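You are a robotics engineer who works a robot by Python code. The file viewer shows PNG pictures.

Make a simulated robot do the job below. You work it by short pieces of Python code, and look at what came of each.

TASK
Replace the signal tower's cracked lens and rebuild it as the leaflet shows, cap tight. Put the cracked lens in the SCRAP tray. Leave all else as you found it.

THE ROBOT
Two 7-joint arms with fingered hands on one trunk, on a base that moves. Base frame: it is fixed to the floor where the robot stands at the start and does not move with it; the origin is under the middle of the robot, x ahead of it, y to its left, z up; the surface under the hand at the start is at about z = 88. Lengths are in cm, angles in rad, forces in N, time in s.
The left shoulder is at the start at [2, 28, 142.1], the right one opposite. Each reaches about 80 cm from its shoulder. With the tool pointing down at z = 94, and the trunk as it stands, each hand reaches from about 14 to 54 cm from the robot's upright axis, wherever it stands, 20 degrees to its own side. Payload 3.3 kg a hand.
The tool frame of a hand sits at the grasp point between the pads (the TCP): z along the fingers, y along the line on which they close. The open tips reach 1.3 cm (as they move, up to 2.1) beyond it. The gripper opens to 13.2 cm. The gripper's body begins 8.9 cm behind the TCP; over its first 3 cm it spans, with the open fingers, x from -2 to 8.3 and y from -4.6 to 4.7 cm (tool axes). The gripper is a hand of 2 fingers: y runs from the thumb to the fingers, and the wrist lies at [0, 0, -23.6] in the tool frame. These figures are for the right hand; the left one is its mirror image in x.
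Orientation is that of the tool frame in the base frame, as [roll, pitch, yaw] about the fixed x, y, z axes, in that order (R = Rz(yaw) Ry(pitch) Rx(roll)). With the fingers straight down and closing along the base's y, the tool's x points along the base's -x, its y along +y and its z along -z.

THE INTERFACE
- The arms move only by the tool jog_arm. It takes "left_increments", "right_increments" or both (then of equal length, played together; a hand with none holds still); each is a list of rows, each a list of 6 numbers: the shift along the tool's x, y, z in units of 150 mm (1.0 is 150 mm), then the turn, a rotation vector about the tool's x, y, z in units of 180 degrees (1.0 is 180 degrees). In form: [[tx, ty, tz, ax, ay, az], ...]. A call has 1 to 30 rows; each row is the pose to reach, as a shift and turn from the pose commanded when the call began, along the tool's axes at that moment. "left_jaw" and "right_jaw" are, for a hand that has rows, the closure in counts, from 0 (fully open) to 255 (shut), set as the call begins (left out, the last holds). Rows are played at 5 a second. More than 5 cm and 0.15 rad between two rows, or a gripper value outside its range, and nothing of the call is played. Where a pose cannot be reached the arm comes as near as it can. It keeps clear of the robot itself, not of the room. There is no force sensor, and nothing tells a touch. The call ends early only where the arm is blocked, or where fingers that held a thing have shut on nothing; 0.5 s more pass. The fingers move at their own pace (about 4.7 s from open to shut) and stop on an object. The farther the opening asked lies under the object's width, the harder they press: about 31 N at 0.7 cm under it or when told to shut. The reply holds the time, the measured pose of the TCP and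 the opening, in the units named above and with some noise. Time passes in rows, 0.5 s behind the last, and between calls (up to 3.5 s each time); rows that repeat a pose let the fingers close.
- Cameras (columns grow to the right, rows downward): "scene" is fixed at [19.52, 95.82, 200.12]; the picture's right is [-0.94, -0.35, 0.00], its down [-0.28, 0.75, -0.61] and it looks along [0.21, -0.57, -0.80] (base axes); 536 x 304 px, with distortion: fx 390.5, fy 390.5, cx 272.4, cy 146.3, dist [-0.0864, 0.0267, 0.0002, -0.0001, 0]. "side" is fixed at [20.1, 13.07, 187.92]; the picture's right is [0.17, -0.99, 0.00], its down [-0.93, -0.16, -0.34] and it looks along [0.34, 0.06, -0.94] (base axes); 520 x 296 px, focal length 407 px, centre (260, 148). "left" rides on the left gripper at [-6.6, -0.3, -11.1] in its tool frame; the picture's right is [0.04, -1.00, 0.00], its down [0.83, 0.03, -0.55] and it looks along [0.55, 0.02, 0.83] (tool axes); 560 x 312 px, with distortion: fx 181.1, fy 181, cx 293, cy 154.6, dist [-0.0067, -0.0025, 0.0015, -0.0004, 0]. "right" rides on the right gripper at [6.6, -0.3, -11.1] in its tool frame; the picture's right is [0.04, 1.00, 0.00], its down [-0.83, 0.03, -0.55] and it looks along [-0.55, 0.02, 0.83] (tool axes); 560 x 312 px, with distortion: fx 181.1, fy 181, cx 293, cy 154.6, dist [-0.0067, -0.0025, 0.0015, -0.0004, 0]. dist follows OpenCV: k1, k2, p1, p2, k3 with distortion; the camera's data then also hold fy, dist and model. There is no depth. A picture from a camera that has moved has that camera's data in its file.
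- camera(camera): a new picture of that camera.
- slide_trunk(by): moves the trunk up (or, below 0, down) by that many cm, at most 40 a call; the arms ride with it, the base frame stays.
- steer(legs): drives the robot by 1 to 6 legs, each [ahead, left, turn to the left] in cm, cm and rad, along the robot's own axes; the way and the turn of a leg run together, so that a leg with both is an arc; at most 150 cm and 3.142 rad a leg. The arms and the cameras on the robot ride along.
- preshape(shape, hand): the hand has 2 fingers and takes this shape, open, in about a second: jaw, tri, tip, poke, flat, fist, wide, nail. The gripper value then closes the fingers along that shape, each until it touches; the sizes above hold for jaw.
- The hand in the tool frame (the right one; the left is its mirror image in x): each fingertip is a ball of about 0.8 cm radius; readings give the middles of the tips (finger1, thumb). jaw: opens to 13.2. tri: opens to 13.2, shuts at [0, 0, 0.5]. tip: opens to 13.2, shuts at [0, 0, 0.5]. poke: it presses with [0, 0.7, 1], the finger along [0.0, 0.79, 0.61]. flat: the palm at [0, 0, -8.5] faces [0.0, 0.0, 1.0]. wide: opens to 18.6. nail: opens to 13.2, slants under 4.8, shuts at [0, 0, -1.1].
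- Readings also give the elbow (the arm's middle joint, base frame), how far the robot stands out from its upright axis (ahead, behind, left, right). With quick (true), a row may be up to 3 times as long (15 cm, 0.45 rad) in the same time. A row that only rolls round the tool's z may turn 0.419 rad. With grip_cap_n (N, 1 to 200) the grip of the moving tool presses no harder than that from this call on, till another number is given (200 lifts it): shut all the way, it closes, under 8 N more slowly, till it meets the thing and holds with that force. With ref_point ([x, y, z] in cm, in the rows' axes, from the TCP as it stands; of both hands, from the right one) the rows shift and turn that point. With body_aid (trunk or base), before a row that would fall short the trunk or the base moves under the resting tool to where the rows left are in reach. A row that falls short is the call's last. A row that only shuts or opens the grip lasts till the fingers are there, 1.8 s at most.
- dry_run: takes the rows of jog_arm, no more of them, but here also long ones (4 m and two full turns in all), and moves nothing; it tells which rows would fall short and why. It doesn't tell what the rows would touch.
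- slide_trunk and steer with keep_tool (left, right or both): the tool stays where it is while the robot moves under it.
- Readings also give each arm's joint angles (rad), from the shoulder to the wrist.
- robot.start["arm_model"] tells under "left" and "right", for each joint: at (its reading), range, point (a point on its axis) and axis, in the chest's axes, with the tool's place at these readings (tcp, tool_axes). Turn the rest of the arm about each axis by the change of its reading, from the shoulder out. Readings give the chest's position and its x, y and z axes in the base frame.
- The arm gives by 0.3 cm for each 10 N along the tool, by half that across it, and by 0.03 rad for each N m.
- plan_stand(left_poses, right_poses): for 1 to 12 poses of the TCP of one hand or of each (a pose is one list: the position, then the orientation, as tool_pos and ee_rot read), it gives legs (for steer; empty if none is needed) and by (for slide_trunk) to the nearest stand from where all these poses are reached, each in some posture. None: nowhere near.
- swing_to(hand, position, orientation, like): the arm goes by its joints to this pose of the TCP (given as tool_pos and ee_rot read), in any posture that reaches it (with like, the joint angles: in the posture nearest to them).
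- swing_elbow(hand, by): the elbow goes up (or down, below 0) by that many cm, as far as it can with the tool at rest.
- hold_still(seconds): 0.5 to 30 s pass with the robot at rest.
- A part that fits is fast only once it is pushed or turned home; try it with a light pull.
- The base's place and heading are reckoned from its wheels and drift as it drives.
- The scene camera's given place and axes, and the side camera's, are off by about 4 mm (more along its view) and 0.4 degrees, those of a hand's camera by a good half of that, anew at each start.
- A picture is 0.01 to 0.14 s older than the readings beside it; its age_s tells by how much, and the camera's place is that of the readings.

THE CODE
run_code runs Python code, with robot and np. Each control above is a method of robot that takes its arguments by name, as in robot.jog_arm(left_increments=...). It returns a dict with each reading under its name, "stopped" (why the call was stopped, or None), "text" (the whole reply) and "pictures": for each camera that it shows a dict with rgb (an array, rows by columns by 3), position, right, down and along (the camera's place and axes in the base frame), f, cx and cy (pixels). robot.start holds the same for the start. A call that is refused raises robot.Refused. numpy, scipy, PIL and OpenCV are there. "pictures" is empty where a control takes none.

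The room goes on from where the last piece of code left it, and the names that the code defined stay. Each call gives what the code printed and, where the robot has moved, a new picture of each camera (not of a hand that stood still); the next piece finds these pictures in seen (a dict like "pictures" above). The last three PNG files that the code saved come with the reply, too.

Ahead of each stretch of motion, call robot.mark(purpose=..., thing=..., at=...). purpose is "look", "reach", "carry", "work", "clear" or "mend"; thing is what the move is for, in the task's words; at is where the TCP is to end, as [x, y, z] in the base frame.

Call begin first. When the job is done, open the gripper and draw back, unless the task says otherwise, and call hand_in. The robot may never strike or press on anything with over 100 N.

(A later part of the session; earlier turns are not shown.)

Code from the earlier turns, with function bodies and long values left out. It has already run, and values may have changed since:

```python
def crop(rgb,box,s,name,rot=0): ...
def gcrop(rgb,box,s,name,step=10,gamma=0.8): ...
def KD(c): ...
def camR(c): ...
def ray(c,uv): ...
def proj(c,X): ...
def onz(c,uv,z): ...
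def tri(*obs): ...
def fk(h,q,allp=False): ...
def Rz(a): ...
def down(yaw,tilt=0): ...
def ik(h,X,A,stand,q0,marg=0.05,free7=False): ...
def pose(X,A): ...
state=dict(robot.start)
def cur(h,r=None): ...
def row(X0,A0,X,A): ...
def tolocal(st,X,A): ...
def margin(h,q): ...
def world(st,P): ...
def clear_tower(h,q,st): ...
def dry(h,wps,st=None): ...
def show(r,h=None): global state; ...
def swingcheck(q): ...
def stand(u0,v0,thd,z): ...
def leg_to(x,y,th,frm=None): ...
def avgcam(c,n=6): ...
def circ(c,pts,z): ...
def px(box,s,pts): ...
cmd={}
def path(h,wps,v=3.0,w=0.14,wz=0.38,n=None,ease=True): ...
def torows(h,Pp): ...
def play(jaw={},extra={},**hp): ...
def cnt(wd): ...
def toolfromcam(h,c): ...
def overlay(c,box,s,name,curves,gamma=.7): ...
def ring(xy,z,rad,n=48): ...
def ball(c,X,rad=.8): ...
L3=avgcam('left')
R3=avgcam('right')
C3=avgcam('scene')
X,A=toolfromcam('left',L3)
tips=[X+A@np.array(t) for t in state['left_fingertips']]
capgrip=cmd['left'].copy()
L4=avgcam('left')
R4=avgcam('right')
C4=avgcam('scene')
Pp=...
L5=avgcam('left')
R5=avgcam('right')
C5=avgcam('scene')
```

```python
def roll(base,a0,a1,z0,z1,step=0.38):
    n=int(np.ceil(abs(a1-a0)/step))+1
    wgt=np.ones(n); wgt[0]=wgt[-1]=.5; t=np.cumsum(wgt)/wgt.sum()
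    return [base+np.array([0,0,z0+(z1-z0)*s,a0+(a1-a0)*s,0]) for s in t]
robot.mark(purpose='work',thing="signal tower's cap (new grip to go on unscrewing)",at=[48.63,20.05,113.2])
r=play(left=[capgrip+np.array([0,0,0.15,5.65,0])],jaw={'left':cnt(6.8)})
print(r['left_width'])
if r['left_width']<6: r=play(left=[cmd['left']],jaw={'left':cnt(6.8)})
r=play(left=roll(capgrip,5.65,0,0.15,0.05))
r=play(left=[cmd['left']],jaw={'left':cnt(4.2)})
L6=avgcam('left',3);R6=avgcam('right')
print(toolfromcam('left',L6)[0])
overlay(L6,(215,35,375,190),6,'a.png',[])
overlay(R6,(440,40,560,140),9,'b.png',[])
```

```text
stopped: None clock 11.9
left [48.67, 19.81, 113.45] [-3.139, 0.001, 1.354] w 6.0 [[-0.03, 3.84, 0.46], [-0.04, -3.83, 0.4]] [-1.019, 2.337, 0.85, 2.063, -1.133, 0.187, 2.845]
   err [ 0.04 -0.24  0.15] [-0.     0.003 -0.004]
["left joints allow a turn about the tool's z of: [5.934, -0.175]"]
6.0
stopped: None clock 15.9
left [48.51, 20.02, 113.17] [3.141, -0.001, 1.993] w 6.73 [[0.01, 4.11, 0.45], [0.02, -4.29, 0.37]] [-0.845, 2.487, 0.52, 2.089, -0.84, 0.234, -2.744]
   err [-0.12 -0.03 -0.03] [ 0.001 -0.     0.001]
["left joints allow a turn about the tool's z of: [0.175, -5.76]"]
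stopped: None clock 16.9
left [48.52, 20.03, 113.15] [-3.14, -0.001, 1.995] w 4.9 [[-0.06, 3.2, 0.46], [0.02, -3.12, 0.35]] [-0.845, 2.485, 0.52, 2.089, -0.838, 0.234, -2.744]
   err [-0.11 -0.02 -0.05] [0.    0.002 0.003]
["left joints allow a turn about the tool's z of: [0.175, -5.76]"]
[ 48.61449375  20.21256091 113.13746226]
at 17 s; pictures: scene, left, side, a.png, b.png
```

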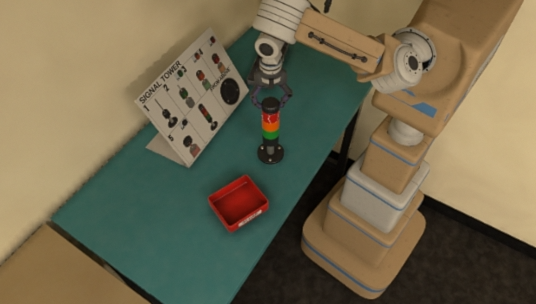

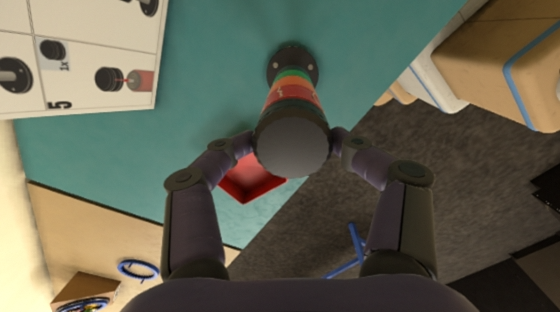

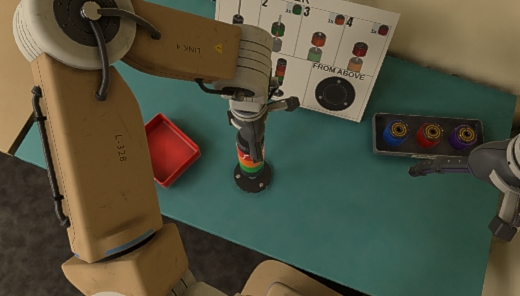

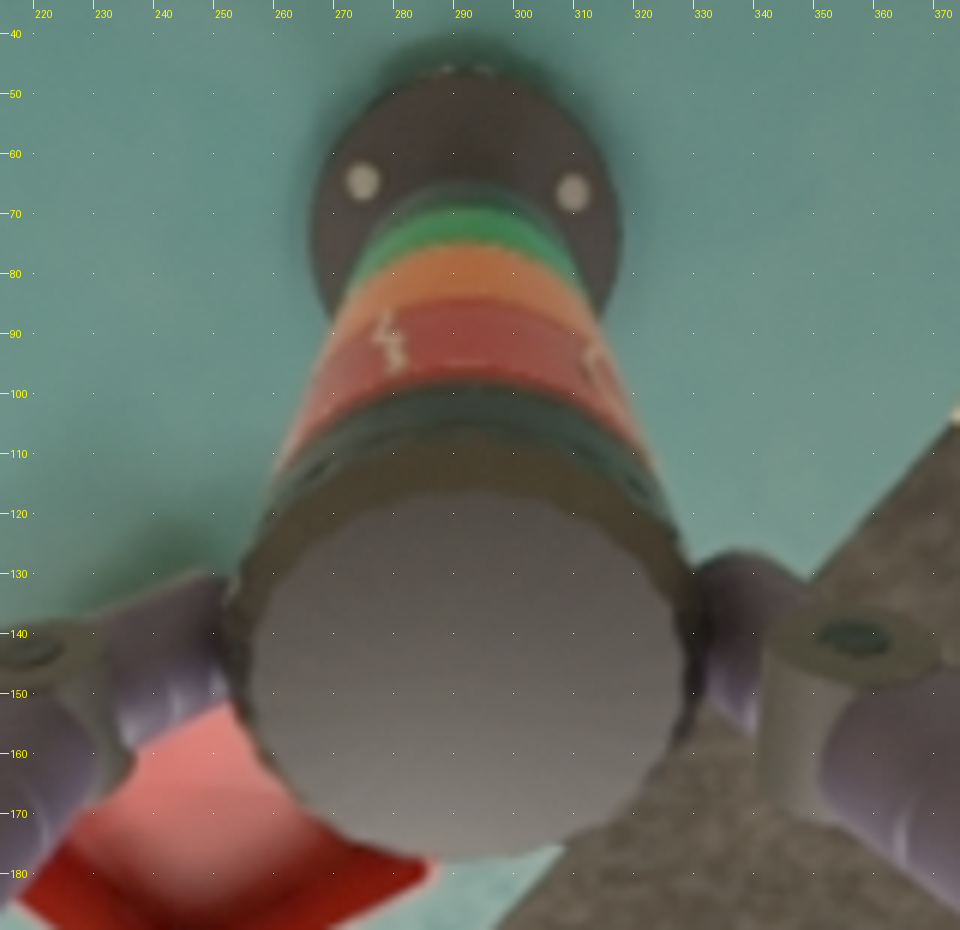

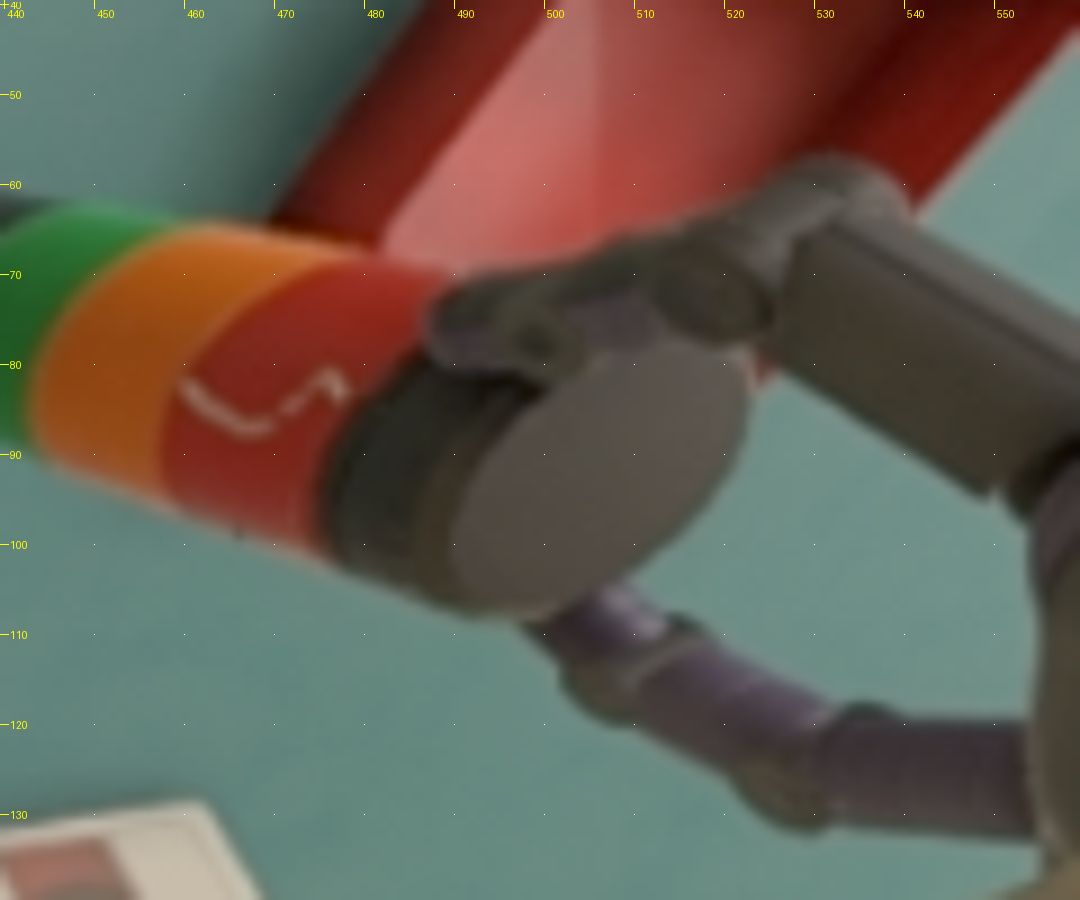

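```python
robot.mark(purpose='work',thing="signal tower's cap (unscrew)",at=[48.63,20.05,113.7])
r=play(left=roll(capgrip,0,2.9,0.05,0.55))
L7=avgcam('left');R7=avgcam('right')
print(toolfromcam('left',L7)[0])
overlay(L7,(215,35,375,190),6,'a.png',[])
overlay(R7,(440,40,560,140),9,'b.png',[])
```

```text
stopped: None clock 19.2
left [48.75, 20.09, 113.29] [3.139, -0.004, -1.387] w 4.82 [[-0.06, 3.2, 0.46], [-0.02, -3.23, 0.34]] [-0.958, 2.365, 0.752, 2.077, -1.056, 0.202, 0.115]
   err [ 0.12  0.04 -0.41] [-0.004  0.002  0.005]
["left joints allow a turn about the tool's z of: [3.142, -2.967]"]
[ 48.71364997  20.07337822 113.39788004]
at 19 s; pictures: scene, left, side, a.png, b.png
```

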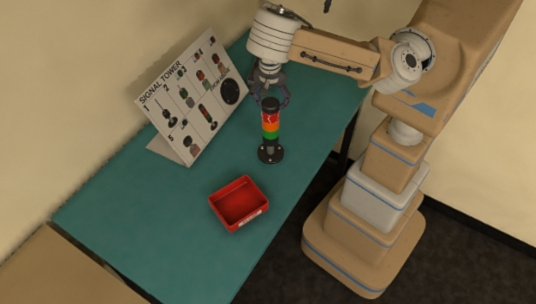

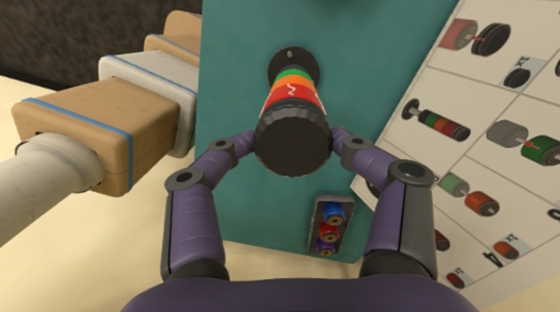

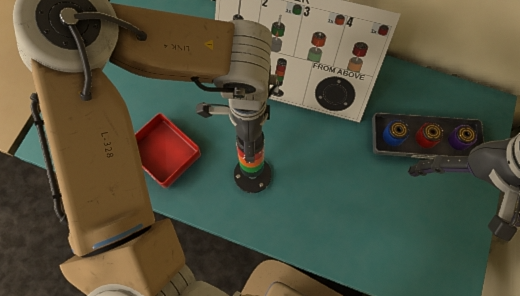

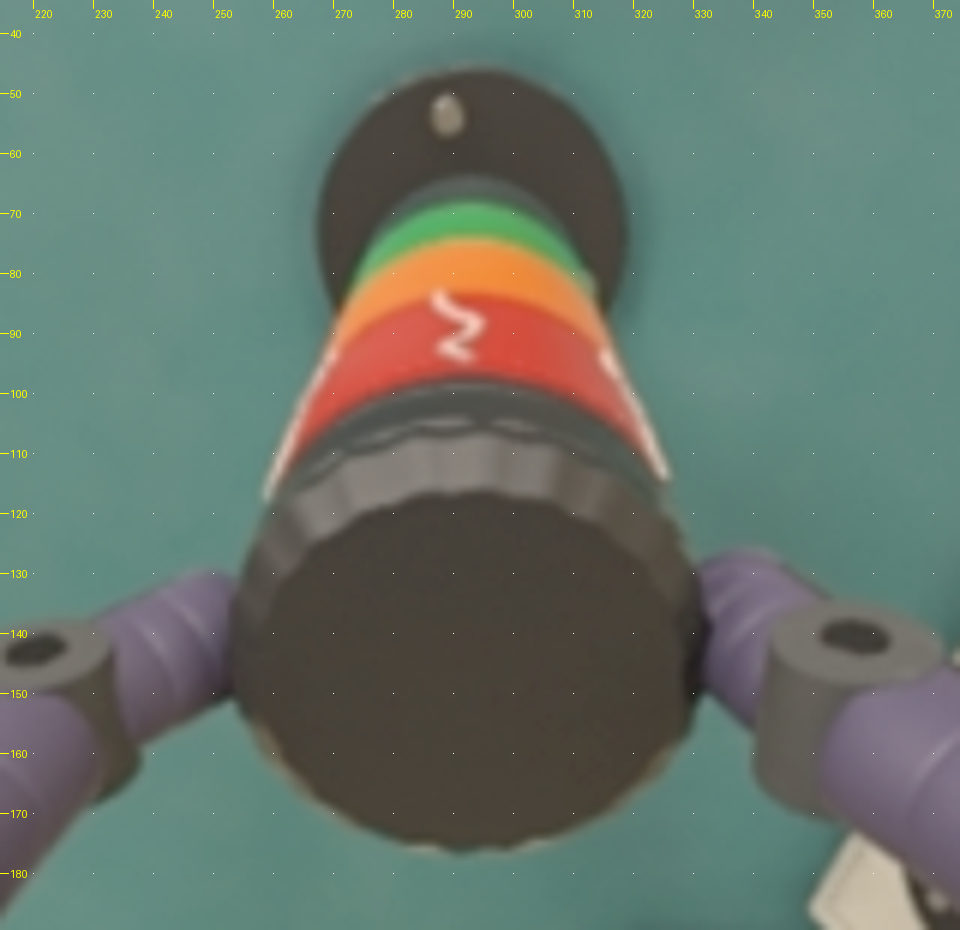

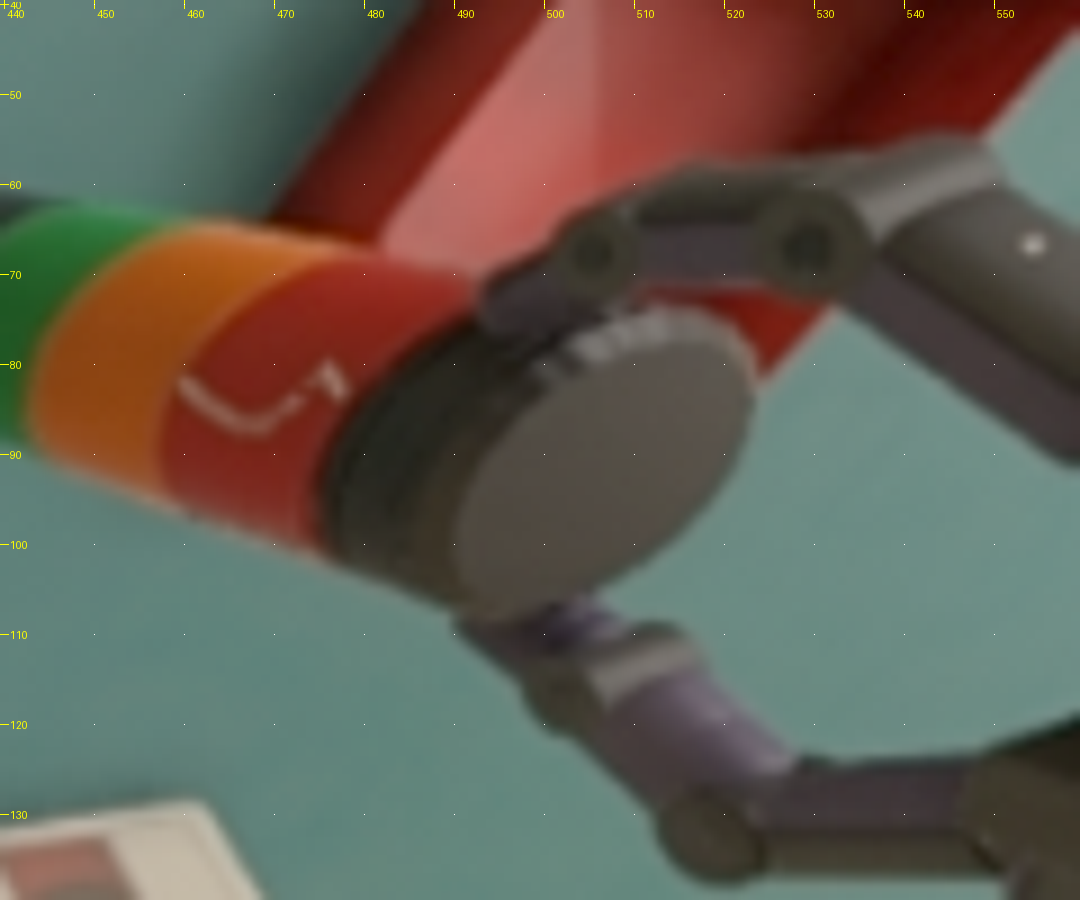

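```python
r=play(left=roll(capgrip,2.9,5.65,0.55,0.8))
L8=avgcam('left');R8=avgcam('right')
print(toolfromcam('left',L8)[0])
overlay(L8,(215,35,375,190),6,'a.png',[])
overlay(R8,(440,40,560,140),9,'b.png',[])
def edge_u(c,rows,u0,u1,ch=None):
    a=c['rgb'].astype(float)[rows[0]:rows[1],u0:u1].mean(0); a=a[:,0] if ch is None else a@ch
    g=np.abs(np.diff(a)); g=np.maximum(g-.25*g.max(),0); return (g*(np.arange(len(g))+.5+u0)).sum()/g.sum()
for c in (R3,R4,R5,R6,R7,R8): print(round(edge_u(c,(92,96),469,480),2),round(edge_u(c,(85,88),517,530),2),round(edge_u(c,(88,92),452,462),2))
```

```text
stopped: None clock 21.4
left [48.68, 20.07, 113.51] [3.141, 0.001, 1.365] w 4.72 [[-0.06, 3.2, 0.46], [0.03, -3.2, 0.59]] [-1.026, 2.32, 0.874, 2.073, -1.155, 0.182, 2.854]
   err [ 0.05  0.02 -0.44] [-0.001 -0.     0.007]
["left joints allow a turn about the tool's z of: [5.934, -0.175]"]
[ 48.73576015  20.08961619 113.45549899]
474.26 521.66 457.06
474.27 522.37 457.06
474.45 522.79 457.07
474.55 522.62 457.12
474.24 523.14 457.04
474.16 523.5 457.09
at 21 s; pictures: scene, left, side, a.png, b.png
```

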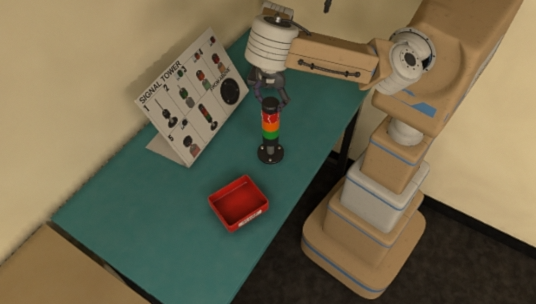

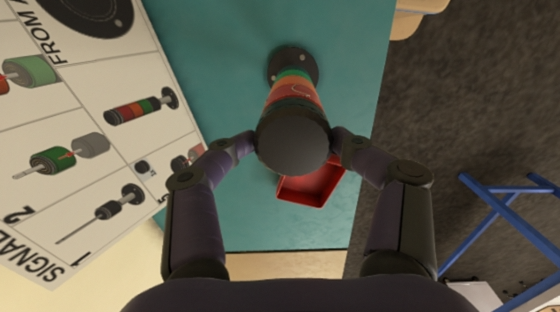

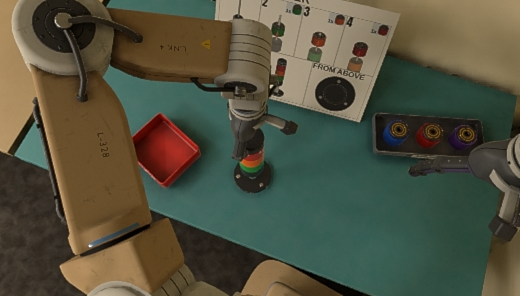

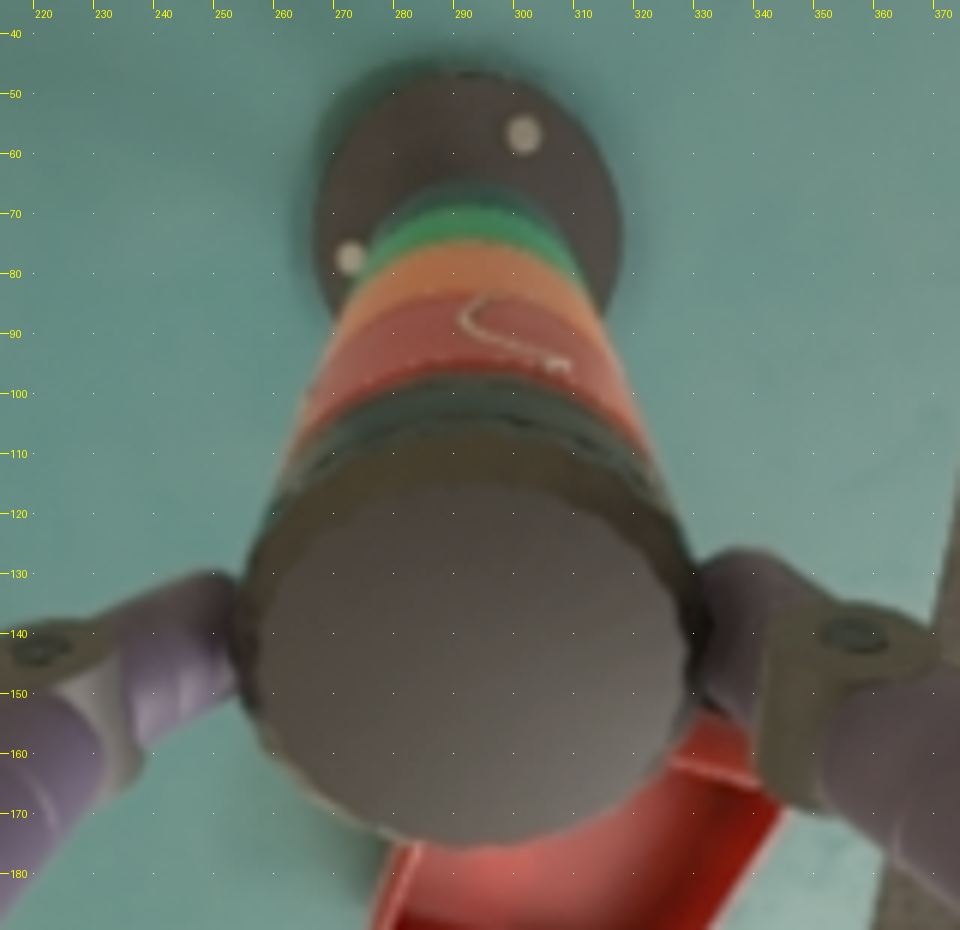

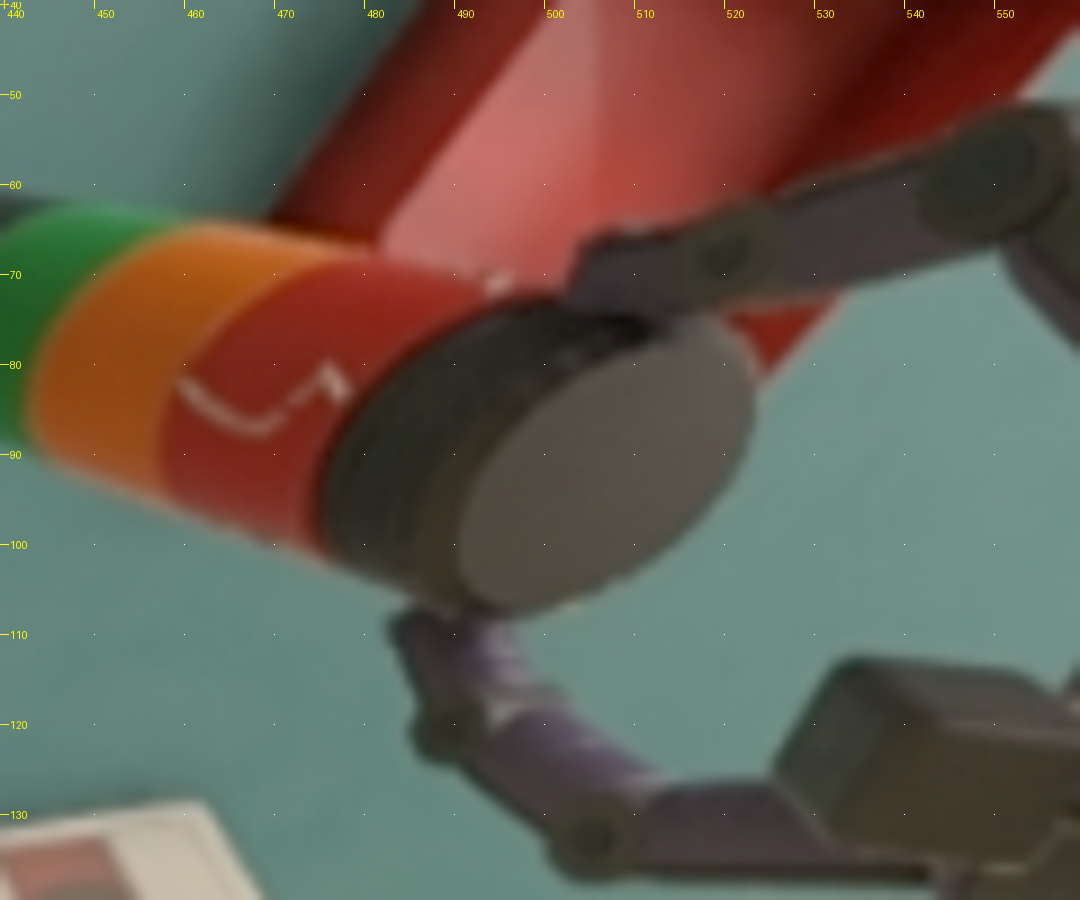

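```python
robot.mark(purpose='work',thing="signal tower's cap (new grip to go on unscrewing)",at=[48.63,20.05,113.3])
r=play(left=[capgrip+np.array([0,0,0.25,5.65,0])],jaw={'left':cnt(6.8)})
if r['left_width']<5.7: r=play(left=[cmd['left']],jaw={'left':cnt(6.8)})
r=play(left=roll(capgrip,5.65,0,0.25,0.15))
r=play(left=[cmd['left']],jaw={'left':cnt(4.2)})
L9=avgcam('left',3); print(toolfromcam('left',L9)[0])
robot.mark(purpose='work',thing="signal tower's cap (unscrew)",at=[48.63,20.05,113.8])
r=play(left=roll(capgrip,0,2.9,0.15,0.62))
L10=avgcam('left');R10=avgcam('right')
print(toolfromcam('left',L10)[0],edge_u(R10,(85,88),517,530))
overlay(L10,(215,35,375,190),6,'a.png',[])
overlay(R10,(440,40,560,140),9,'b.png',[])
```

```text
stopped: None clock 22.6
left [48.57, 20.13, 113.44] [-3.141, 0.002, 1.361] w 6.89 [[0.02, 4.36, 0.51], [0.06, -4.31, 0.49]] [-1.031, 2.321, 0.871, 2.066, -1.15, 0.18, 2.845]
   err [-0.06  0.08  0.04] [-0.002  0.001  0.003]
["left joints allow a turn about the tool's z of: [5.934, -0.175]"]
stopped: None clock 26.2
left [48.46, 20.07, 113.27] [-3.14, -0.003, 1.99] w 6.82 [[-0.05, 4.23, 0.44], [0.06, -4.31, 0.49]] [-0.866, 2.459, 0.567, 2.084, -0.89, 0.232, -2.758]
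   err [-0.17  0.02 -0.03] [ 0.002  0.003 -0.002]
["left joints allow a turn about the tool's z of: [0.175, -5.76]"]
stopped: None clock 27.8
left [48.67, 20.11, 113.11] [-3.139, -0.004, 1.993] w 4.88 [[-0.01, 3.18, 0.52], [0.0, -3.09, 0.32]] [-0.867, 2.459, 0.567, 2.086, -0.888, 0.229, -2.754]
   err [ 0.04  0.06 -0.19] [0.003 0.004 0.001]
["left joints allow a turn about the tool's z of: [0.175, -5.76]"]
[ 48.59043647  20.23520911 113.23212204]
stopped: None clock 30.0
left [48.78, 19.98, 113.38] [3.139, 0.003, -1.388] w 4.78 [[-0.01, 3.18, 0.52], [-0.06, -3.24, 0.39]] [-0.977, 2.354, 0.789, 2.075, -1.089, 0.199, 0.113]
   err [ 0.15 -0.07 -0.39] [0.002 0.003 0.004]
["left joints allow a turn about the tool's z of: [3.142, -2.967]"]
[ 48.5358079   20.06467554 113.29982327] 524.122641509434
at 30 s; pictures: scene, left, side, a.png, b.png
```

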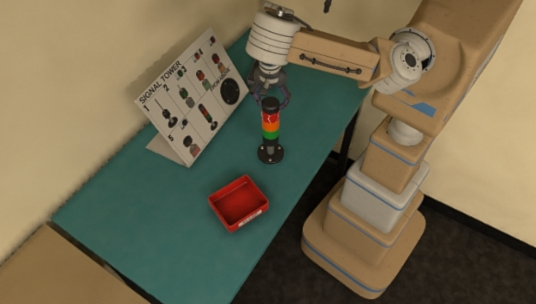

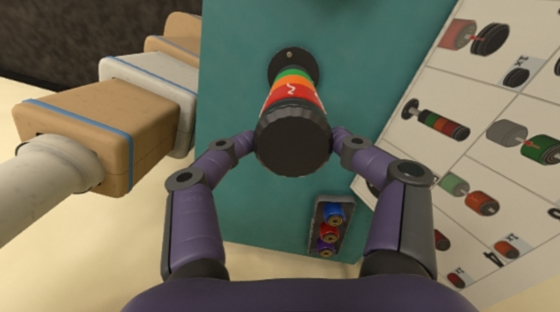

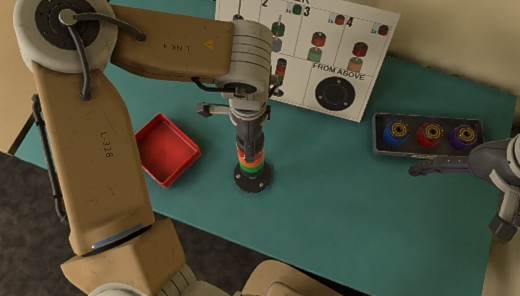

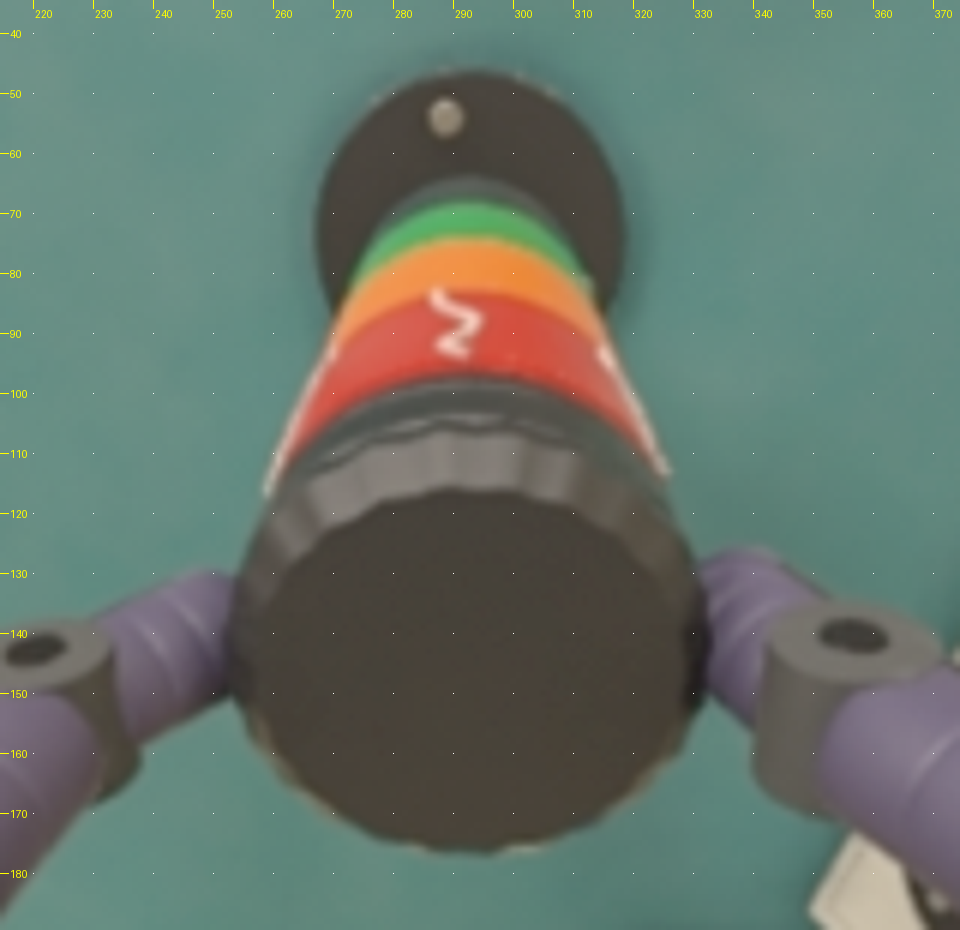

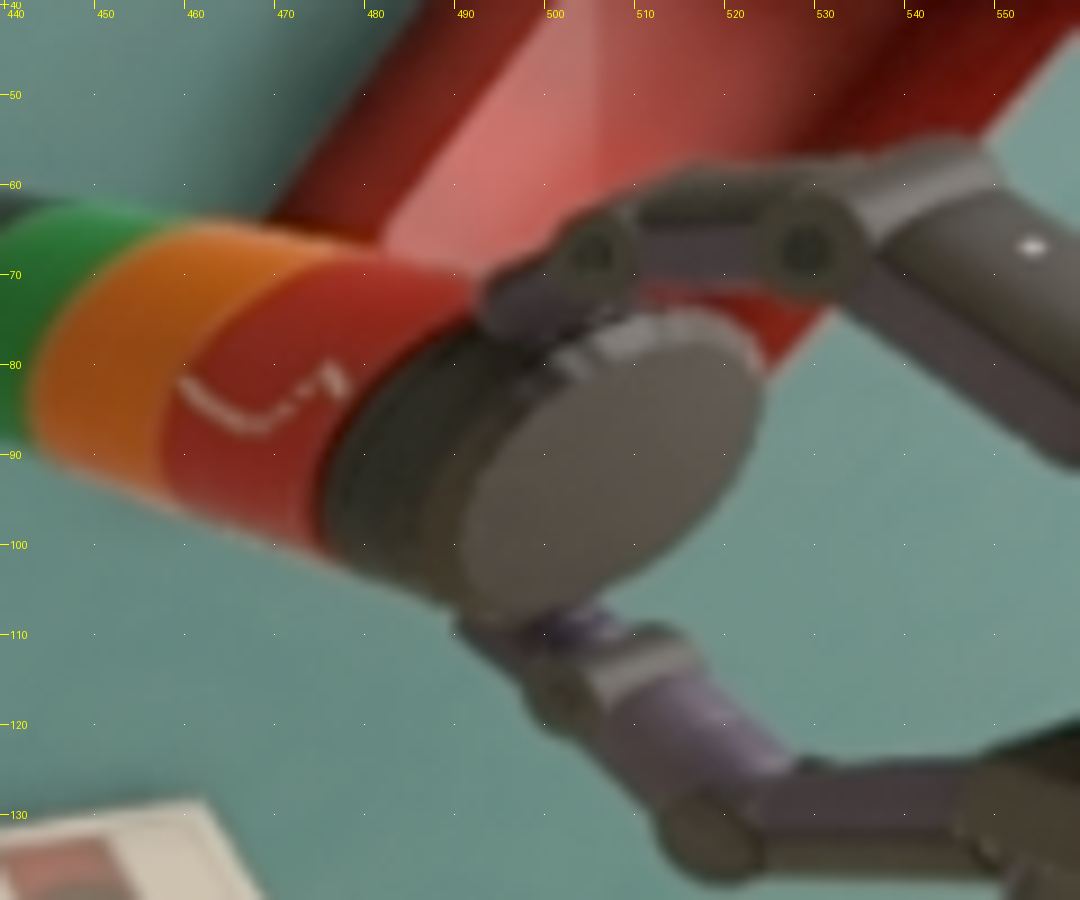

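```python
r=play(left=roll(capgrip,2.9,5.65,0.62,0.75))
L11=avgcam('left');R11=avgcam('right')
print(toolfromcam('left',L11)[0],edge_u(R11,(85,88),519,534))
overlay(L11,(215,35,375,190),6,'a.png',[])
overlay(R11,(440,40,560,140),9,'b.png',[])
```

```text
stopped: None clock 32.1
left [48.72, 20.11, 113.51] [-3.139, 0.003, 1.358] w 4.8 [[-0.01, 3.18, 0.52], [-0.06, -3.24, 0.39]] [-1.007, 2.332, 0.846, 2.073, -1.134, 0.19, 2.854]
   err [ 0.09  0.06 -0.39] [-0.002  0.003 -0.   ]
["left joints allow a turn about the tool's z of: [5.934, -0.175]"]
[ 48.57597654  20.03795243 113.48186958] 524.0483870967741
at 32 s; pictures: scene, left, side, a.png, b.png
```

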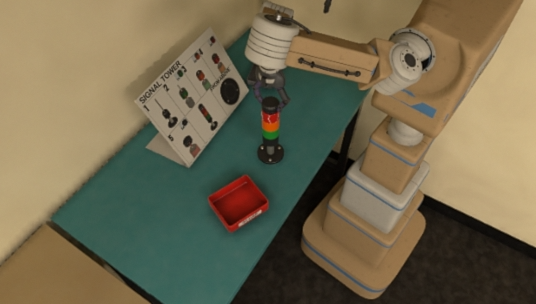

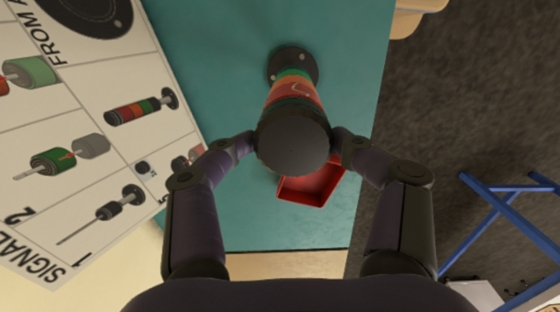

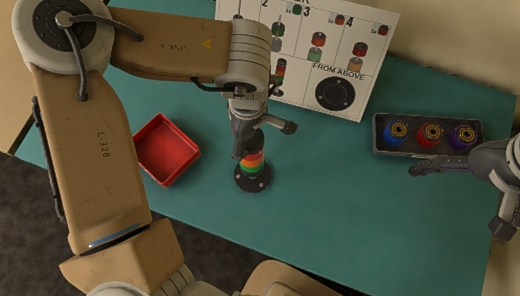

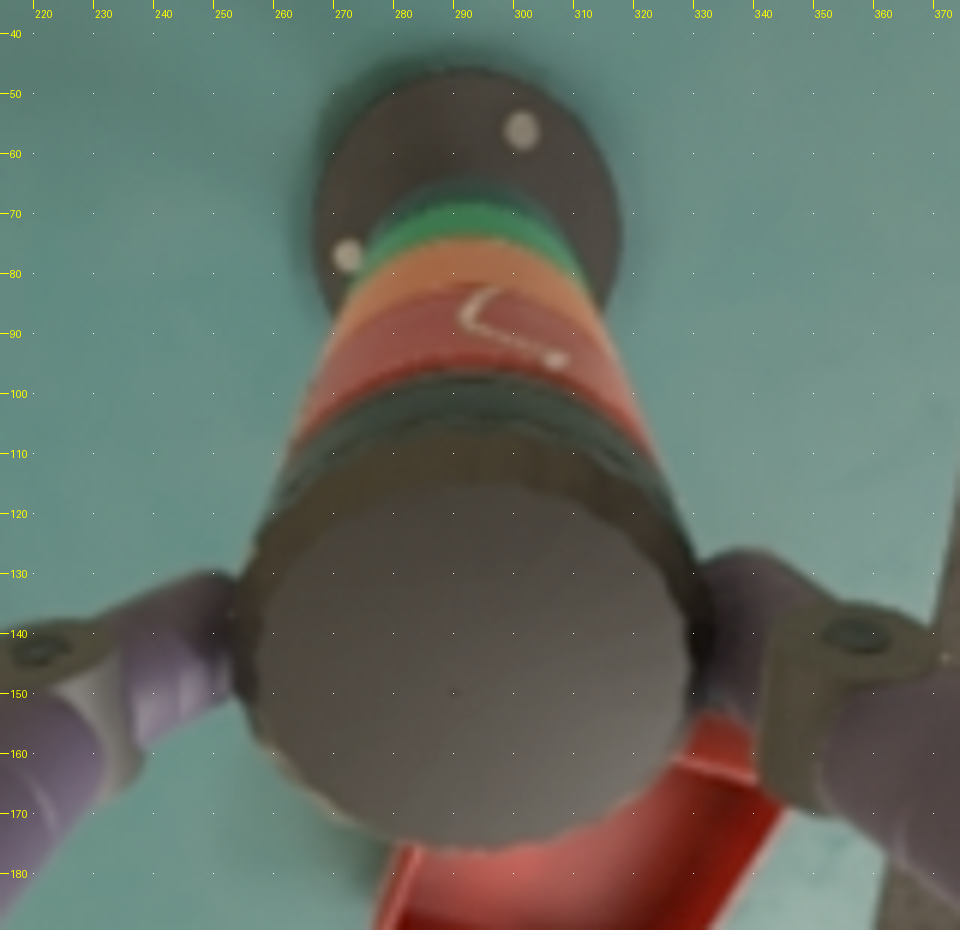

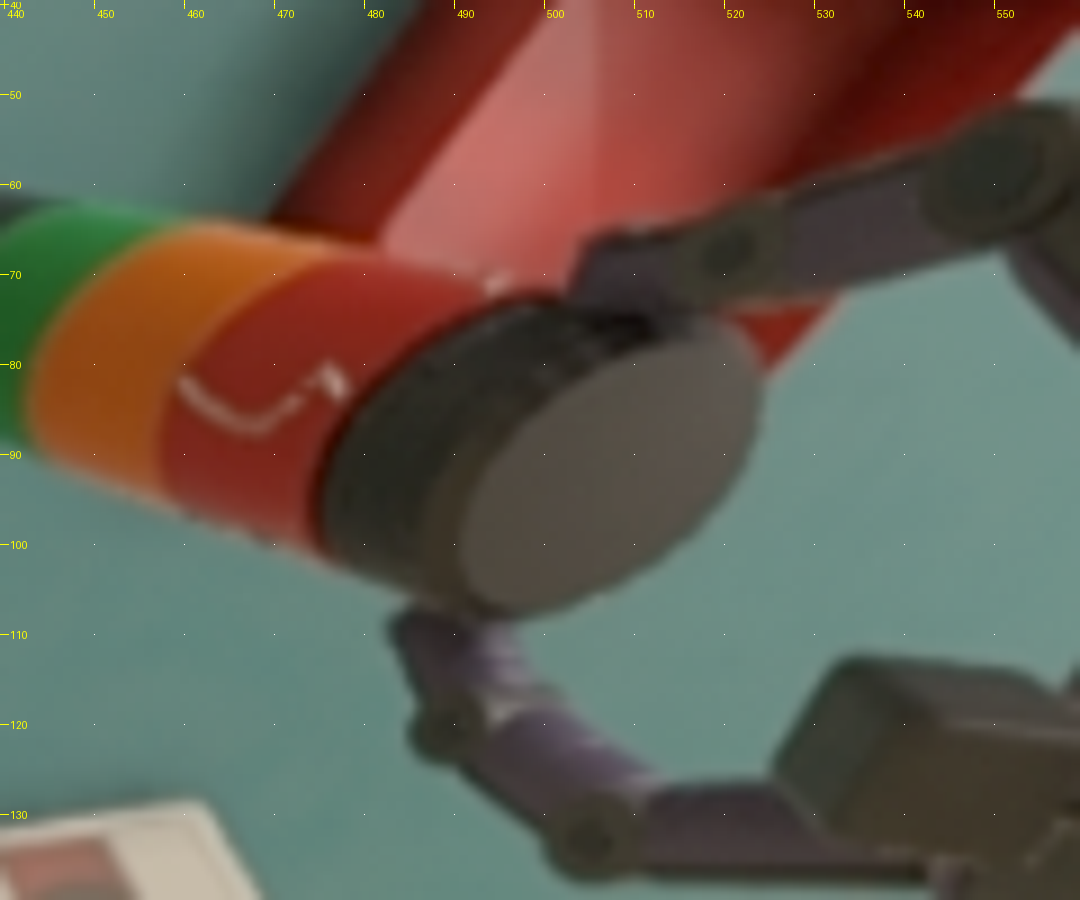

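```python
robot.mark(purpose='work',thing="signal tower's cap (new grip to go on unscrewing)",at=[48.63,20.05,113.4])
r=play(left=[capgrip+np.array([0,0,0.3,5.65,0])],jaw={'left':cnt(6.8)})
if r['left_width']<5.7: r=play(left=[cmd['left']],jaw={'left':cnt(6.8)})
Rf=avgcam('right'); Lf=avgcam('left'); print('free',edge_u(Rf,(85,88),519,530))
r=play(left=roll(capgrip,5.65,0,0.3,0.25))
r=play(left=[cmd['left']],jaw={'left':cnt(4.2)})
L12=avgcam('left');R12=avgcam('right'); print(toolfromcam('left',L12)[0],edge_u(R12,(85,88),519,534))
robot.mark(purpose='work',thing="signal tower's cap (unscrew)",at=[48.63,20.05,113.9])
r=play(left=roll(capgrip,0,2.9,0.25,0.72))
L13=avgcam('left');R13=avgcam('right')
print(toolfromcam('left',L13)[0],edge_u(R13,(85,88),519,534))
overlay(L13,(215,35,375,190),6,'a.png',[])
overlay(R13,(440,40,560,140),9,'b.png',[])
```

```text
stopped: None clock 33.4
left [48.66, 20.09, 113.54] [-3.139, 0.002, 1.356] w 6.84 [[-0.03, 4.21, 0.51], [-0.01, -4.25, 0.55]] [-1.009, 2.33, 0.841, 2.07, -1.131, 0.188, 2.845]
   err [0.03 0.04 0.09] [-0.001  0.003 -0.002]
["left joints allow a turn about the tool's z of: [5.934, -0.175]"]
free 524.4886363636364
stopped: None clock 38.0
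left [48.71, 20.11, 113.49] [-3.141, -0.001, 1.993] w 6.84 [[-0.03, 4.21, 0.51], [-0.01, -4.25, 0.55]] [-0.848, 2.471, 0.541, 2.087, -0.864, 0.236, -2.751]
   err [0.08 0.06 0.09] [0.001 0.001 0.001]
["left joints allow a turn about the tool's z of: [0.175, -5.76]"]
stopped: None clock 39.6
left [48.64, 20.17, 113.37] [-3.141, -0.001, 1.991] w 4.9 [[0.03, 3.35, 0.5], [0.04, -3.2, 0.46]] [-0.85, 2.471, 0.541, 2.089, -0.864, 0.234, -2.752]
   err [ 0.01  0.12 -0.03] [ 0.001  0.001 -0.001]
["left joints allow a turn about the tool's z of: [0.175, -5.76]"]
[ 48.6081629   20.15046238 113.35221397] 524.4725274725275
stopped: None clock 41.9
left [48.7, 20.04, 113.96] [3.141, -0.004, -1.385] w 4.88 [[0.03, 3.35, 0.5], [0.04, -3.2, 0.46]] [-0.948, 2.361, 0.761, 2.077, -1.07, 0.213, 0.113]
   err [ 0.07 -0.01  0.09] [-0.004 -0.     0.007]
["left joints allow a turn about the tool's z of: [3.142, -2.967]"]
[ 48.60175119  20.08405678 113.86178865] 528.9406779661017
at 42 s; pictures: scene, left, side, a.png, b.png
```

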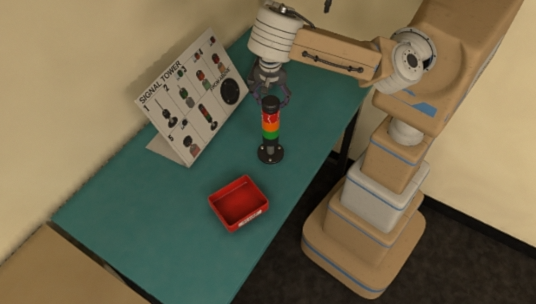

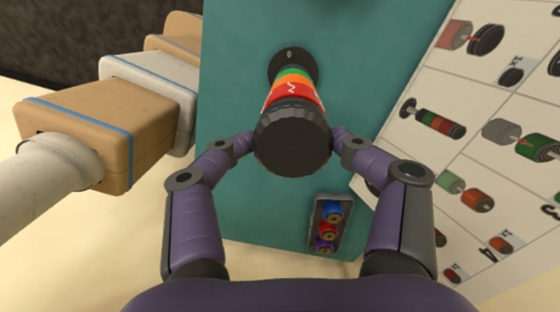

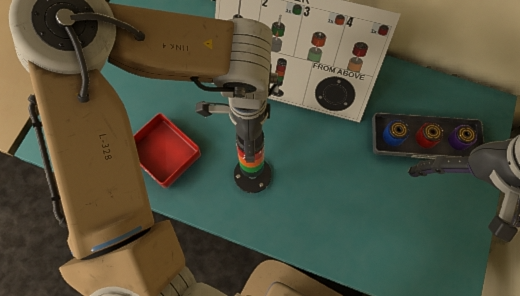

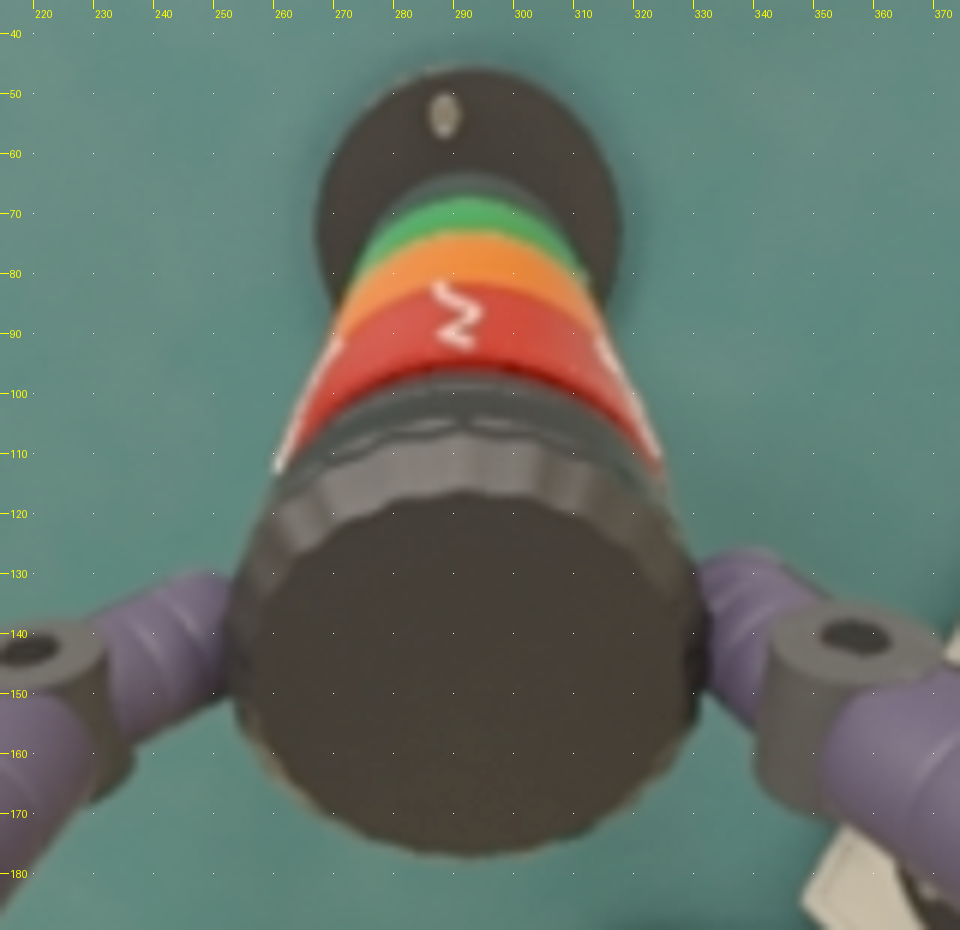

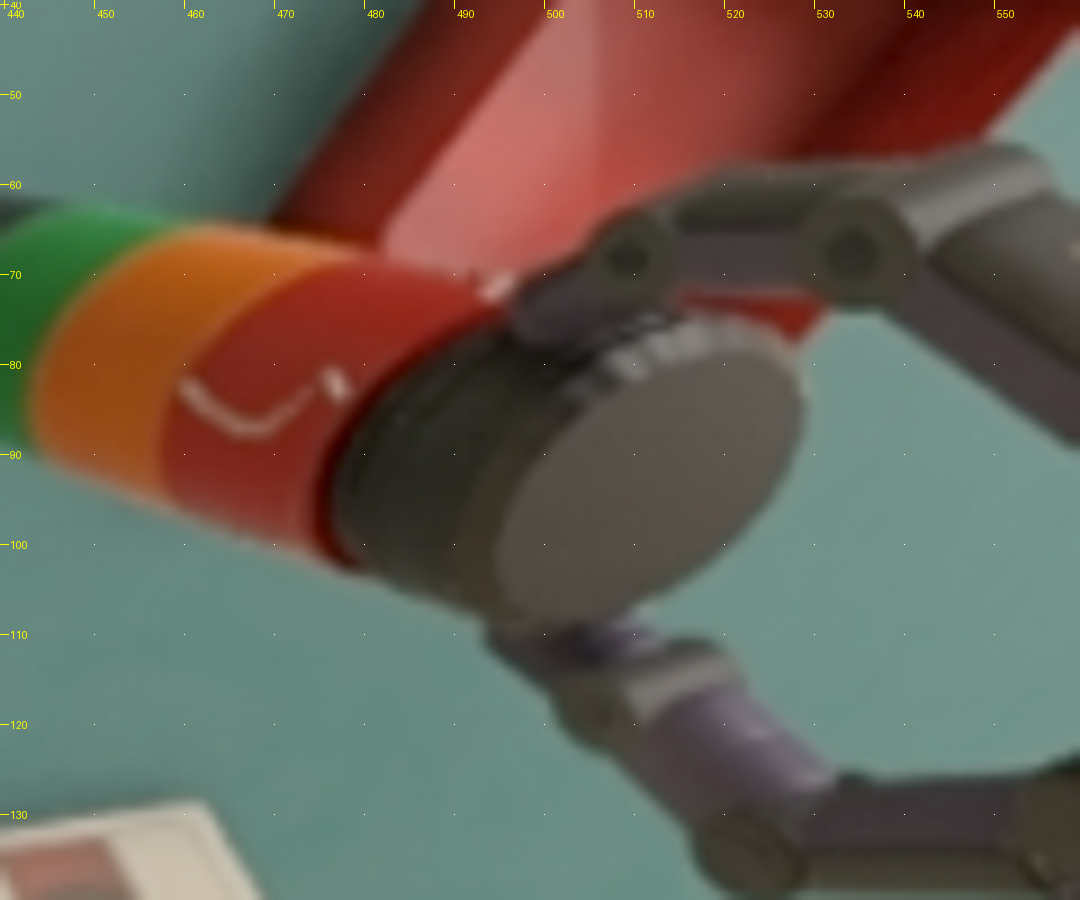

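```python
robot.mark(purpose='carry',thing="signal tower's cap (lift off)",at=[48.63,20.05,119])
r=play(left=path('left',[capgrip+np.array([0,0,5.85,2.9,0])],v=1.5))
L14=avgcam('left');R14=avgcam('right');C14=avgcam('scene');D14=avgcam('side')
st14=dict(state)
print(toolfromcam('left',L14)[0],state['robot x, y, heading'])
overlay(L14,(215,35,375,190),6,'a.png',[])
overlay(R14,(440,40,560,140),9,'b.png',[])
gcrop(C14['rgb'],(240,60,300,170),9,'c.png')
```

```text
stopped: None clock 43.4
left [48.68, 20.08, 119.13] [3.14, -0.001, -1.393] w 4.87 [[0.03, 3.35, 0.5], [0.04, -3.2, 0.46]] [-0.815, 2.354, 0.815, 2.08, -1.171, 0.358, 0.103]
   err [0.05 0.03 0.13] [-0.001  0.001 -0.001]
["left joints allow a turn about the tool's z of: [3.142, -2.793]"]
[ 48.54461141  20.1395308  119.14413778] [5.48, -1.02, -0.33]
at 43 s; pictures: scene, left, side, a.png, b.png, c.png
```

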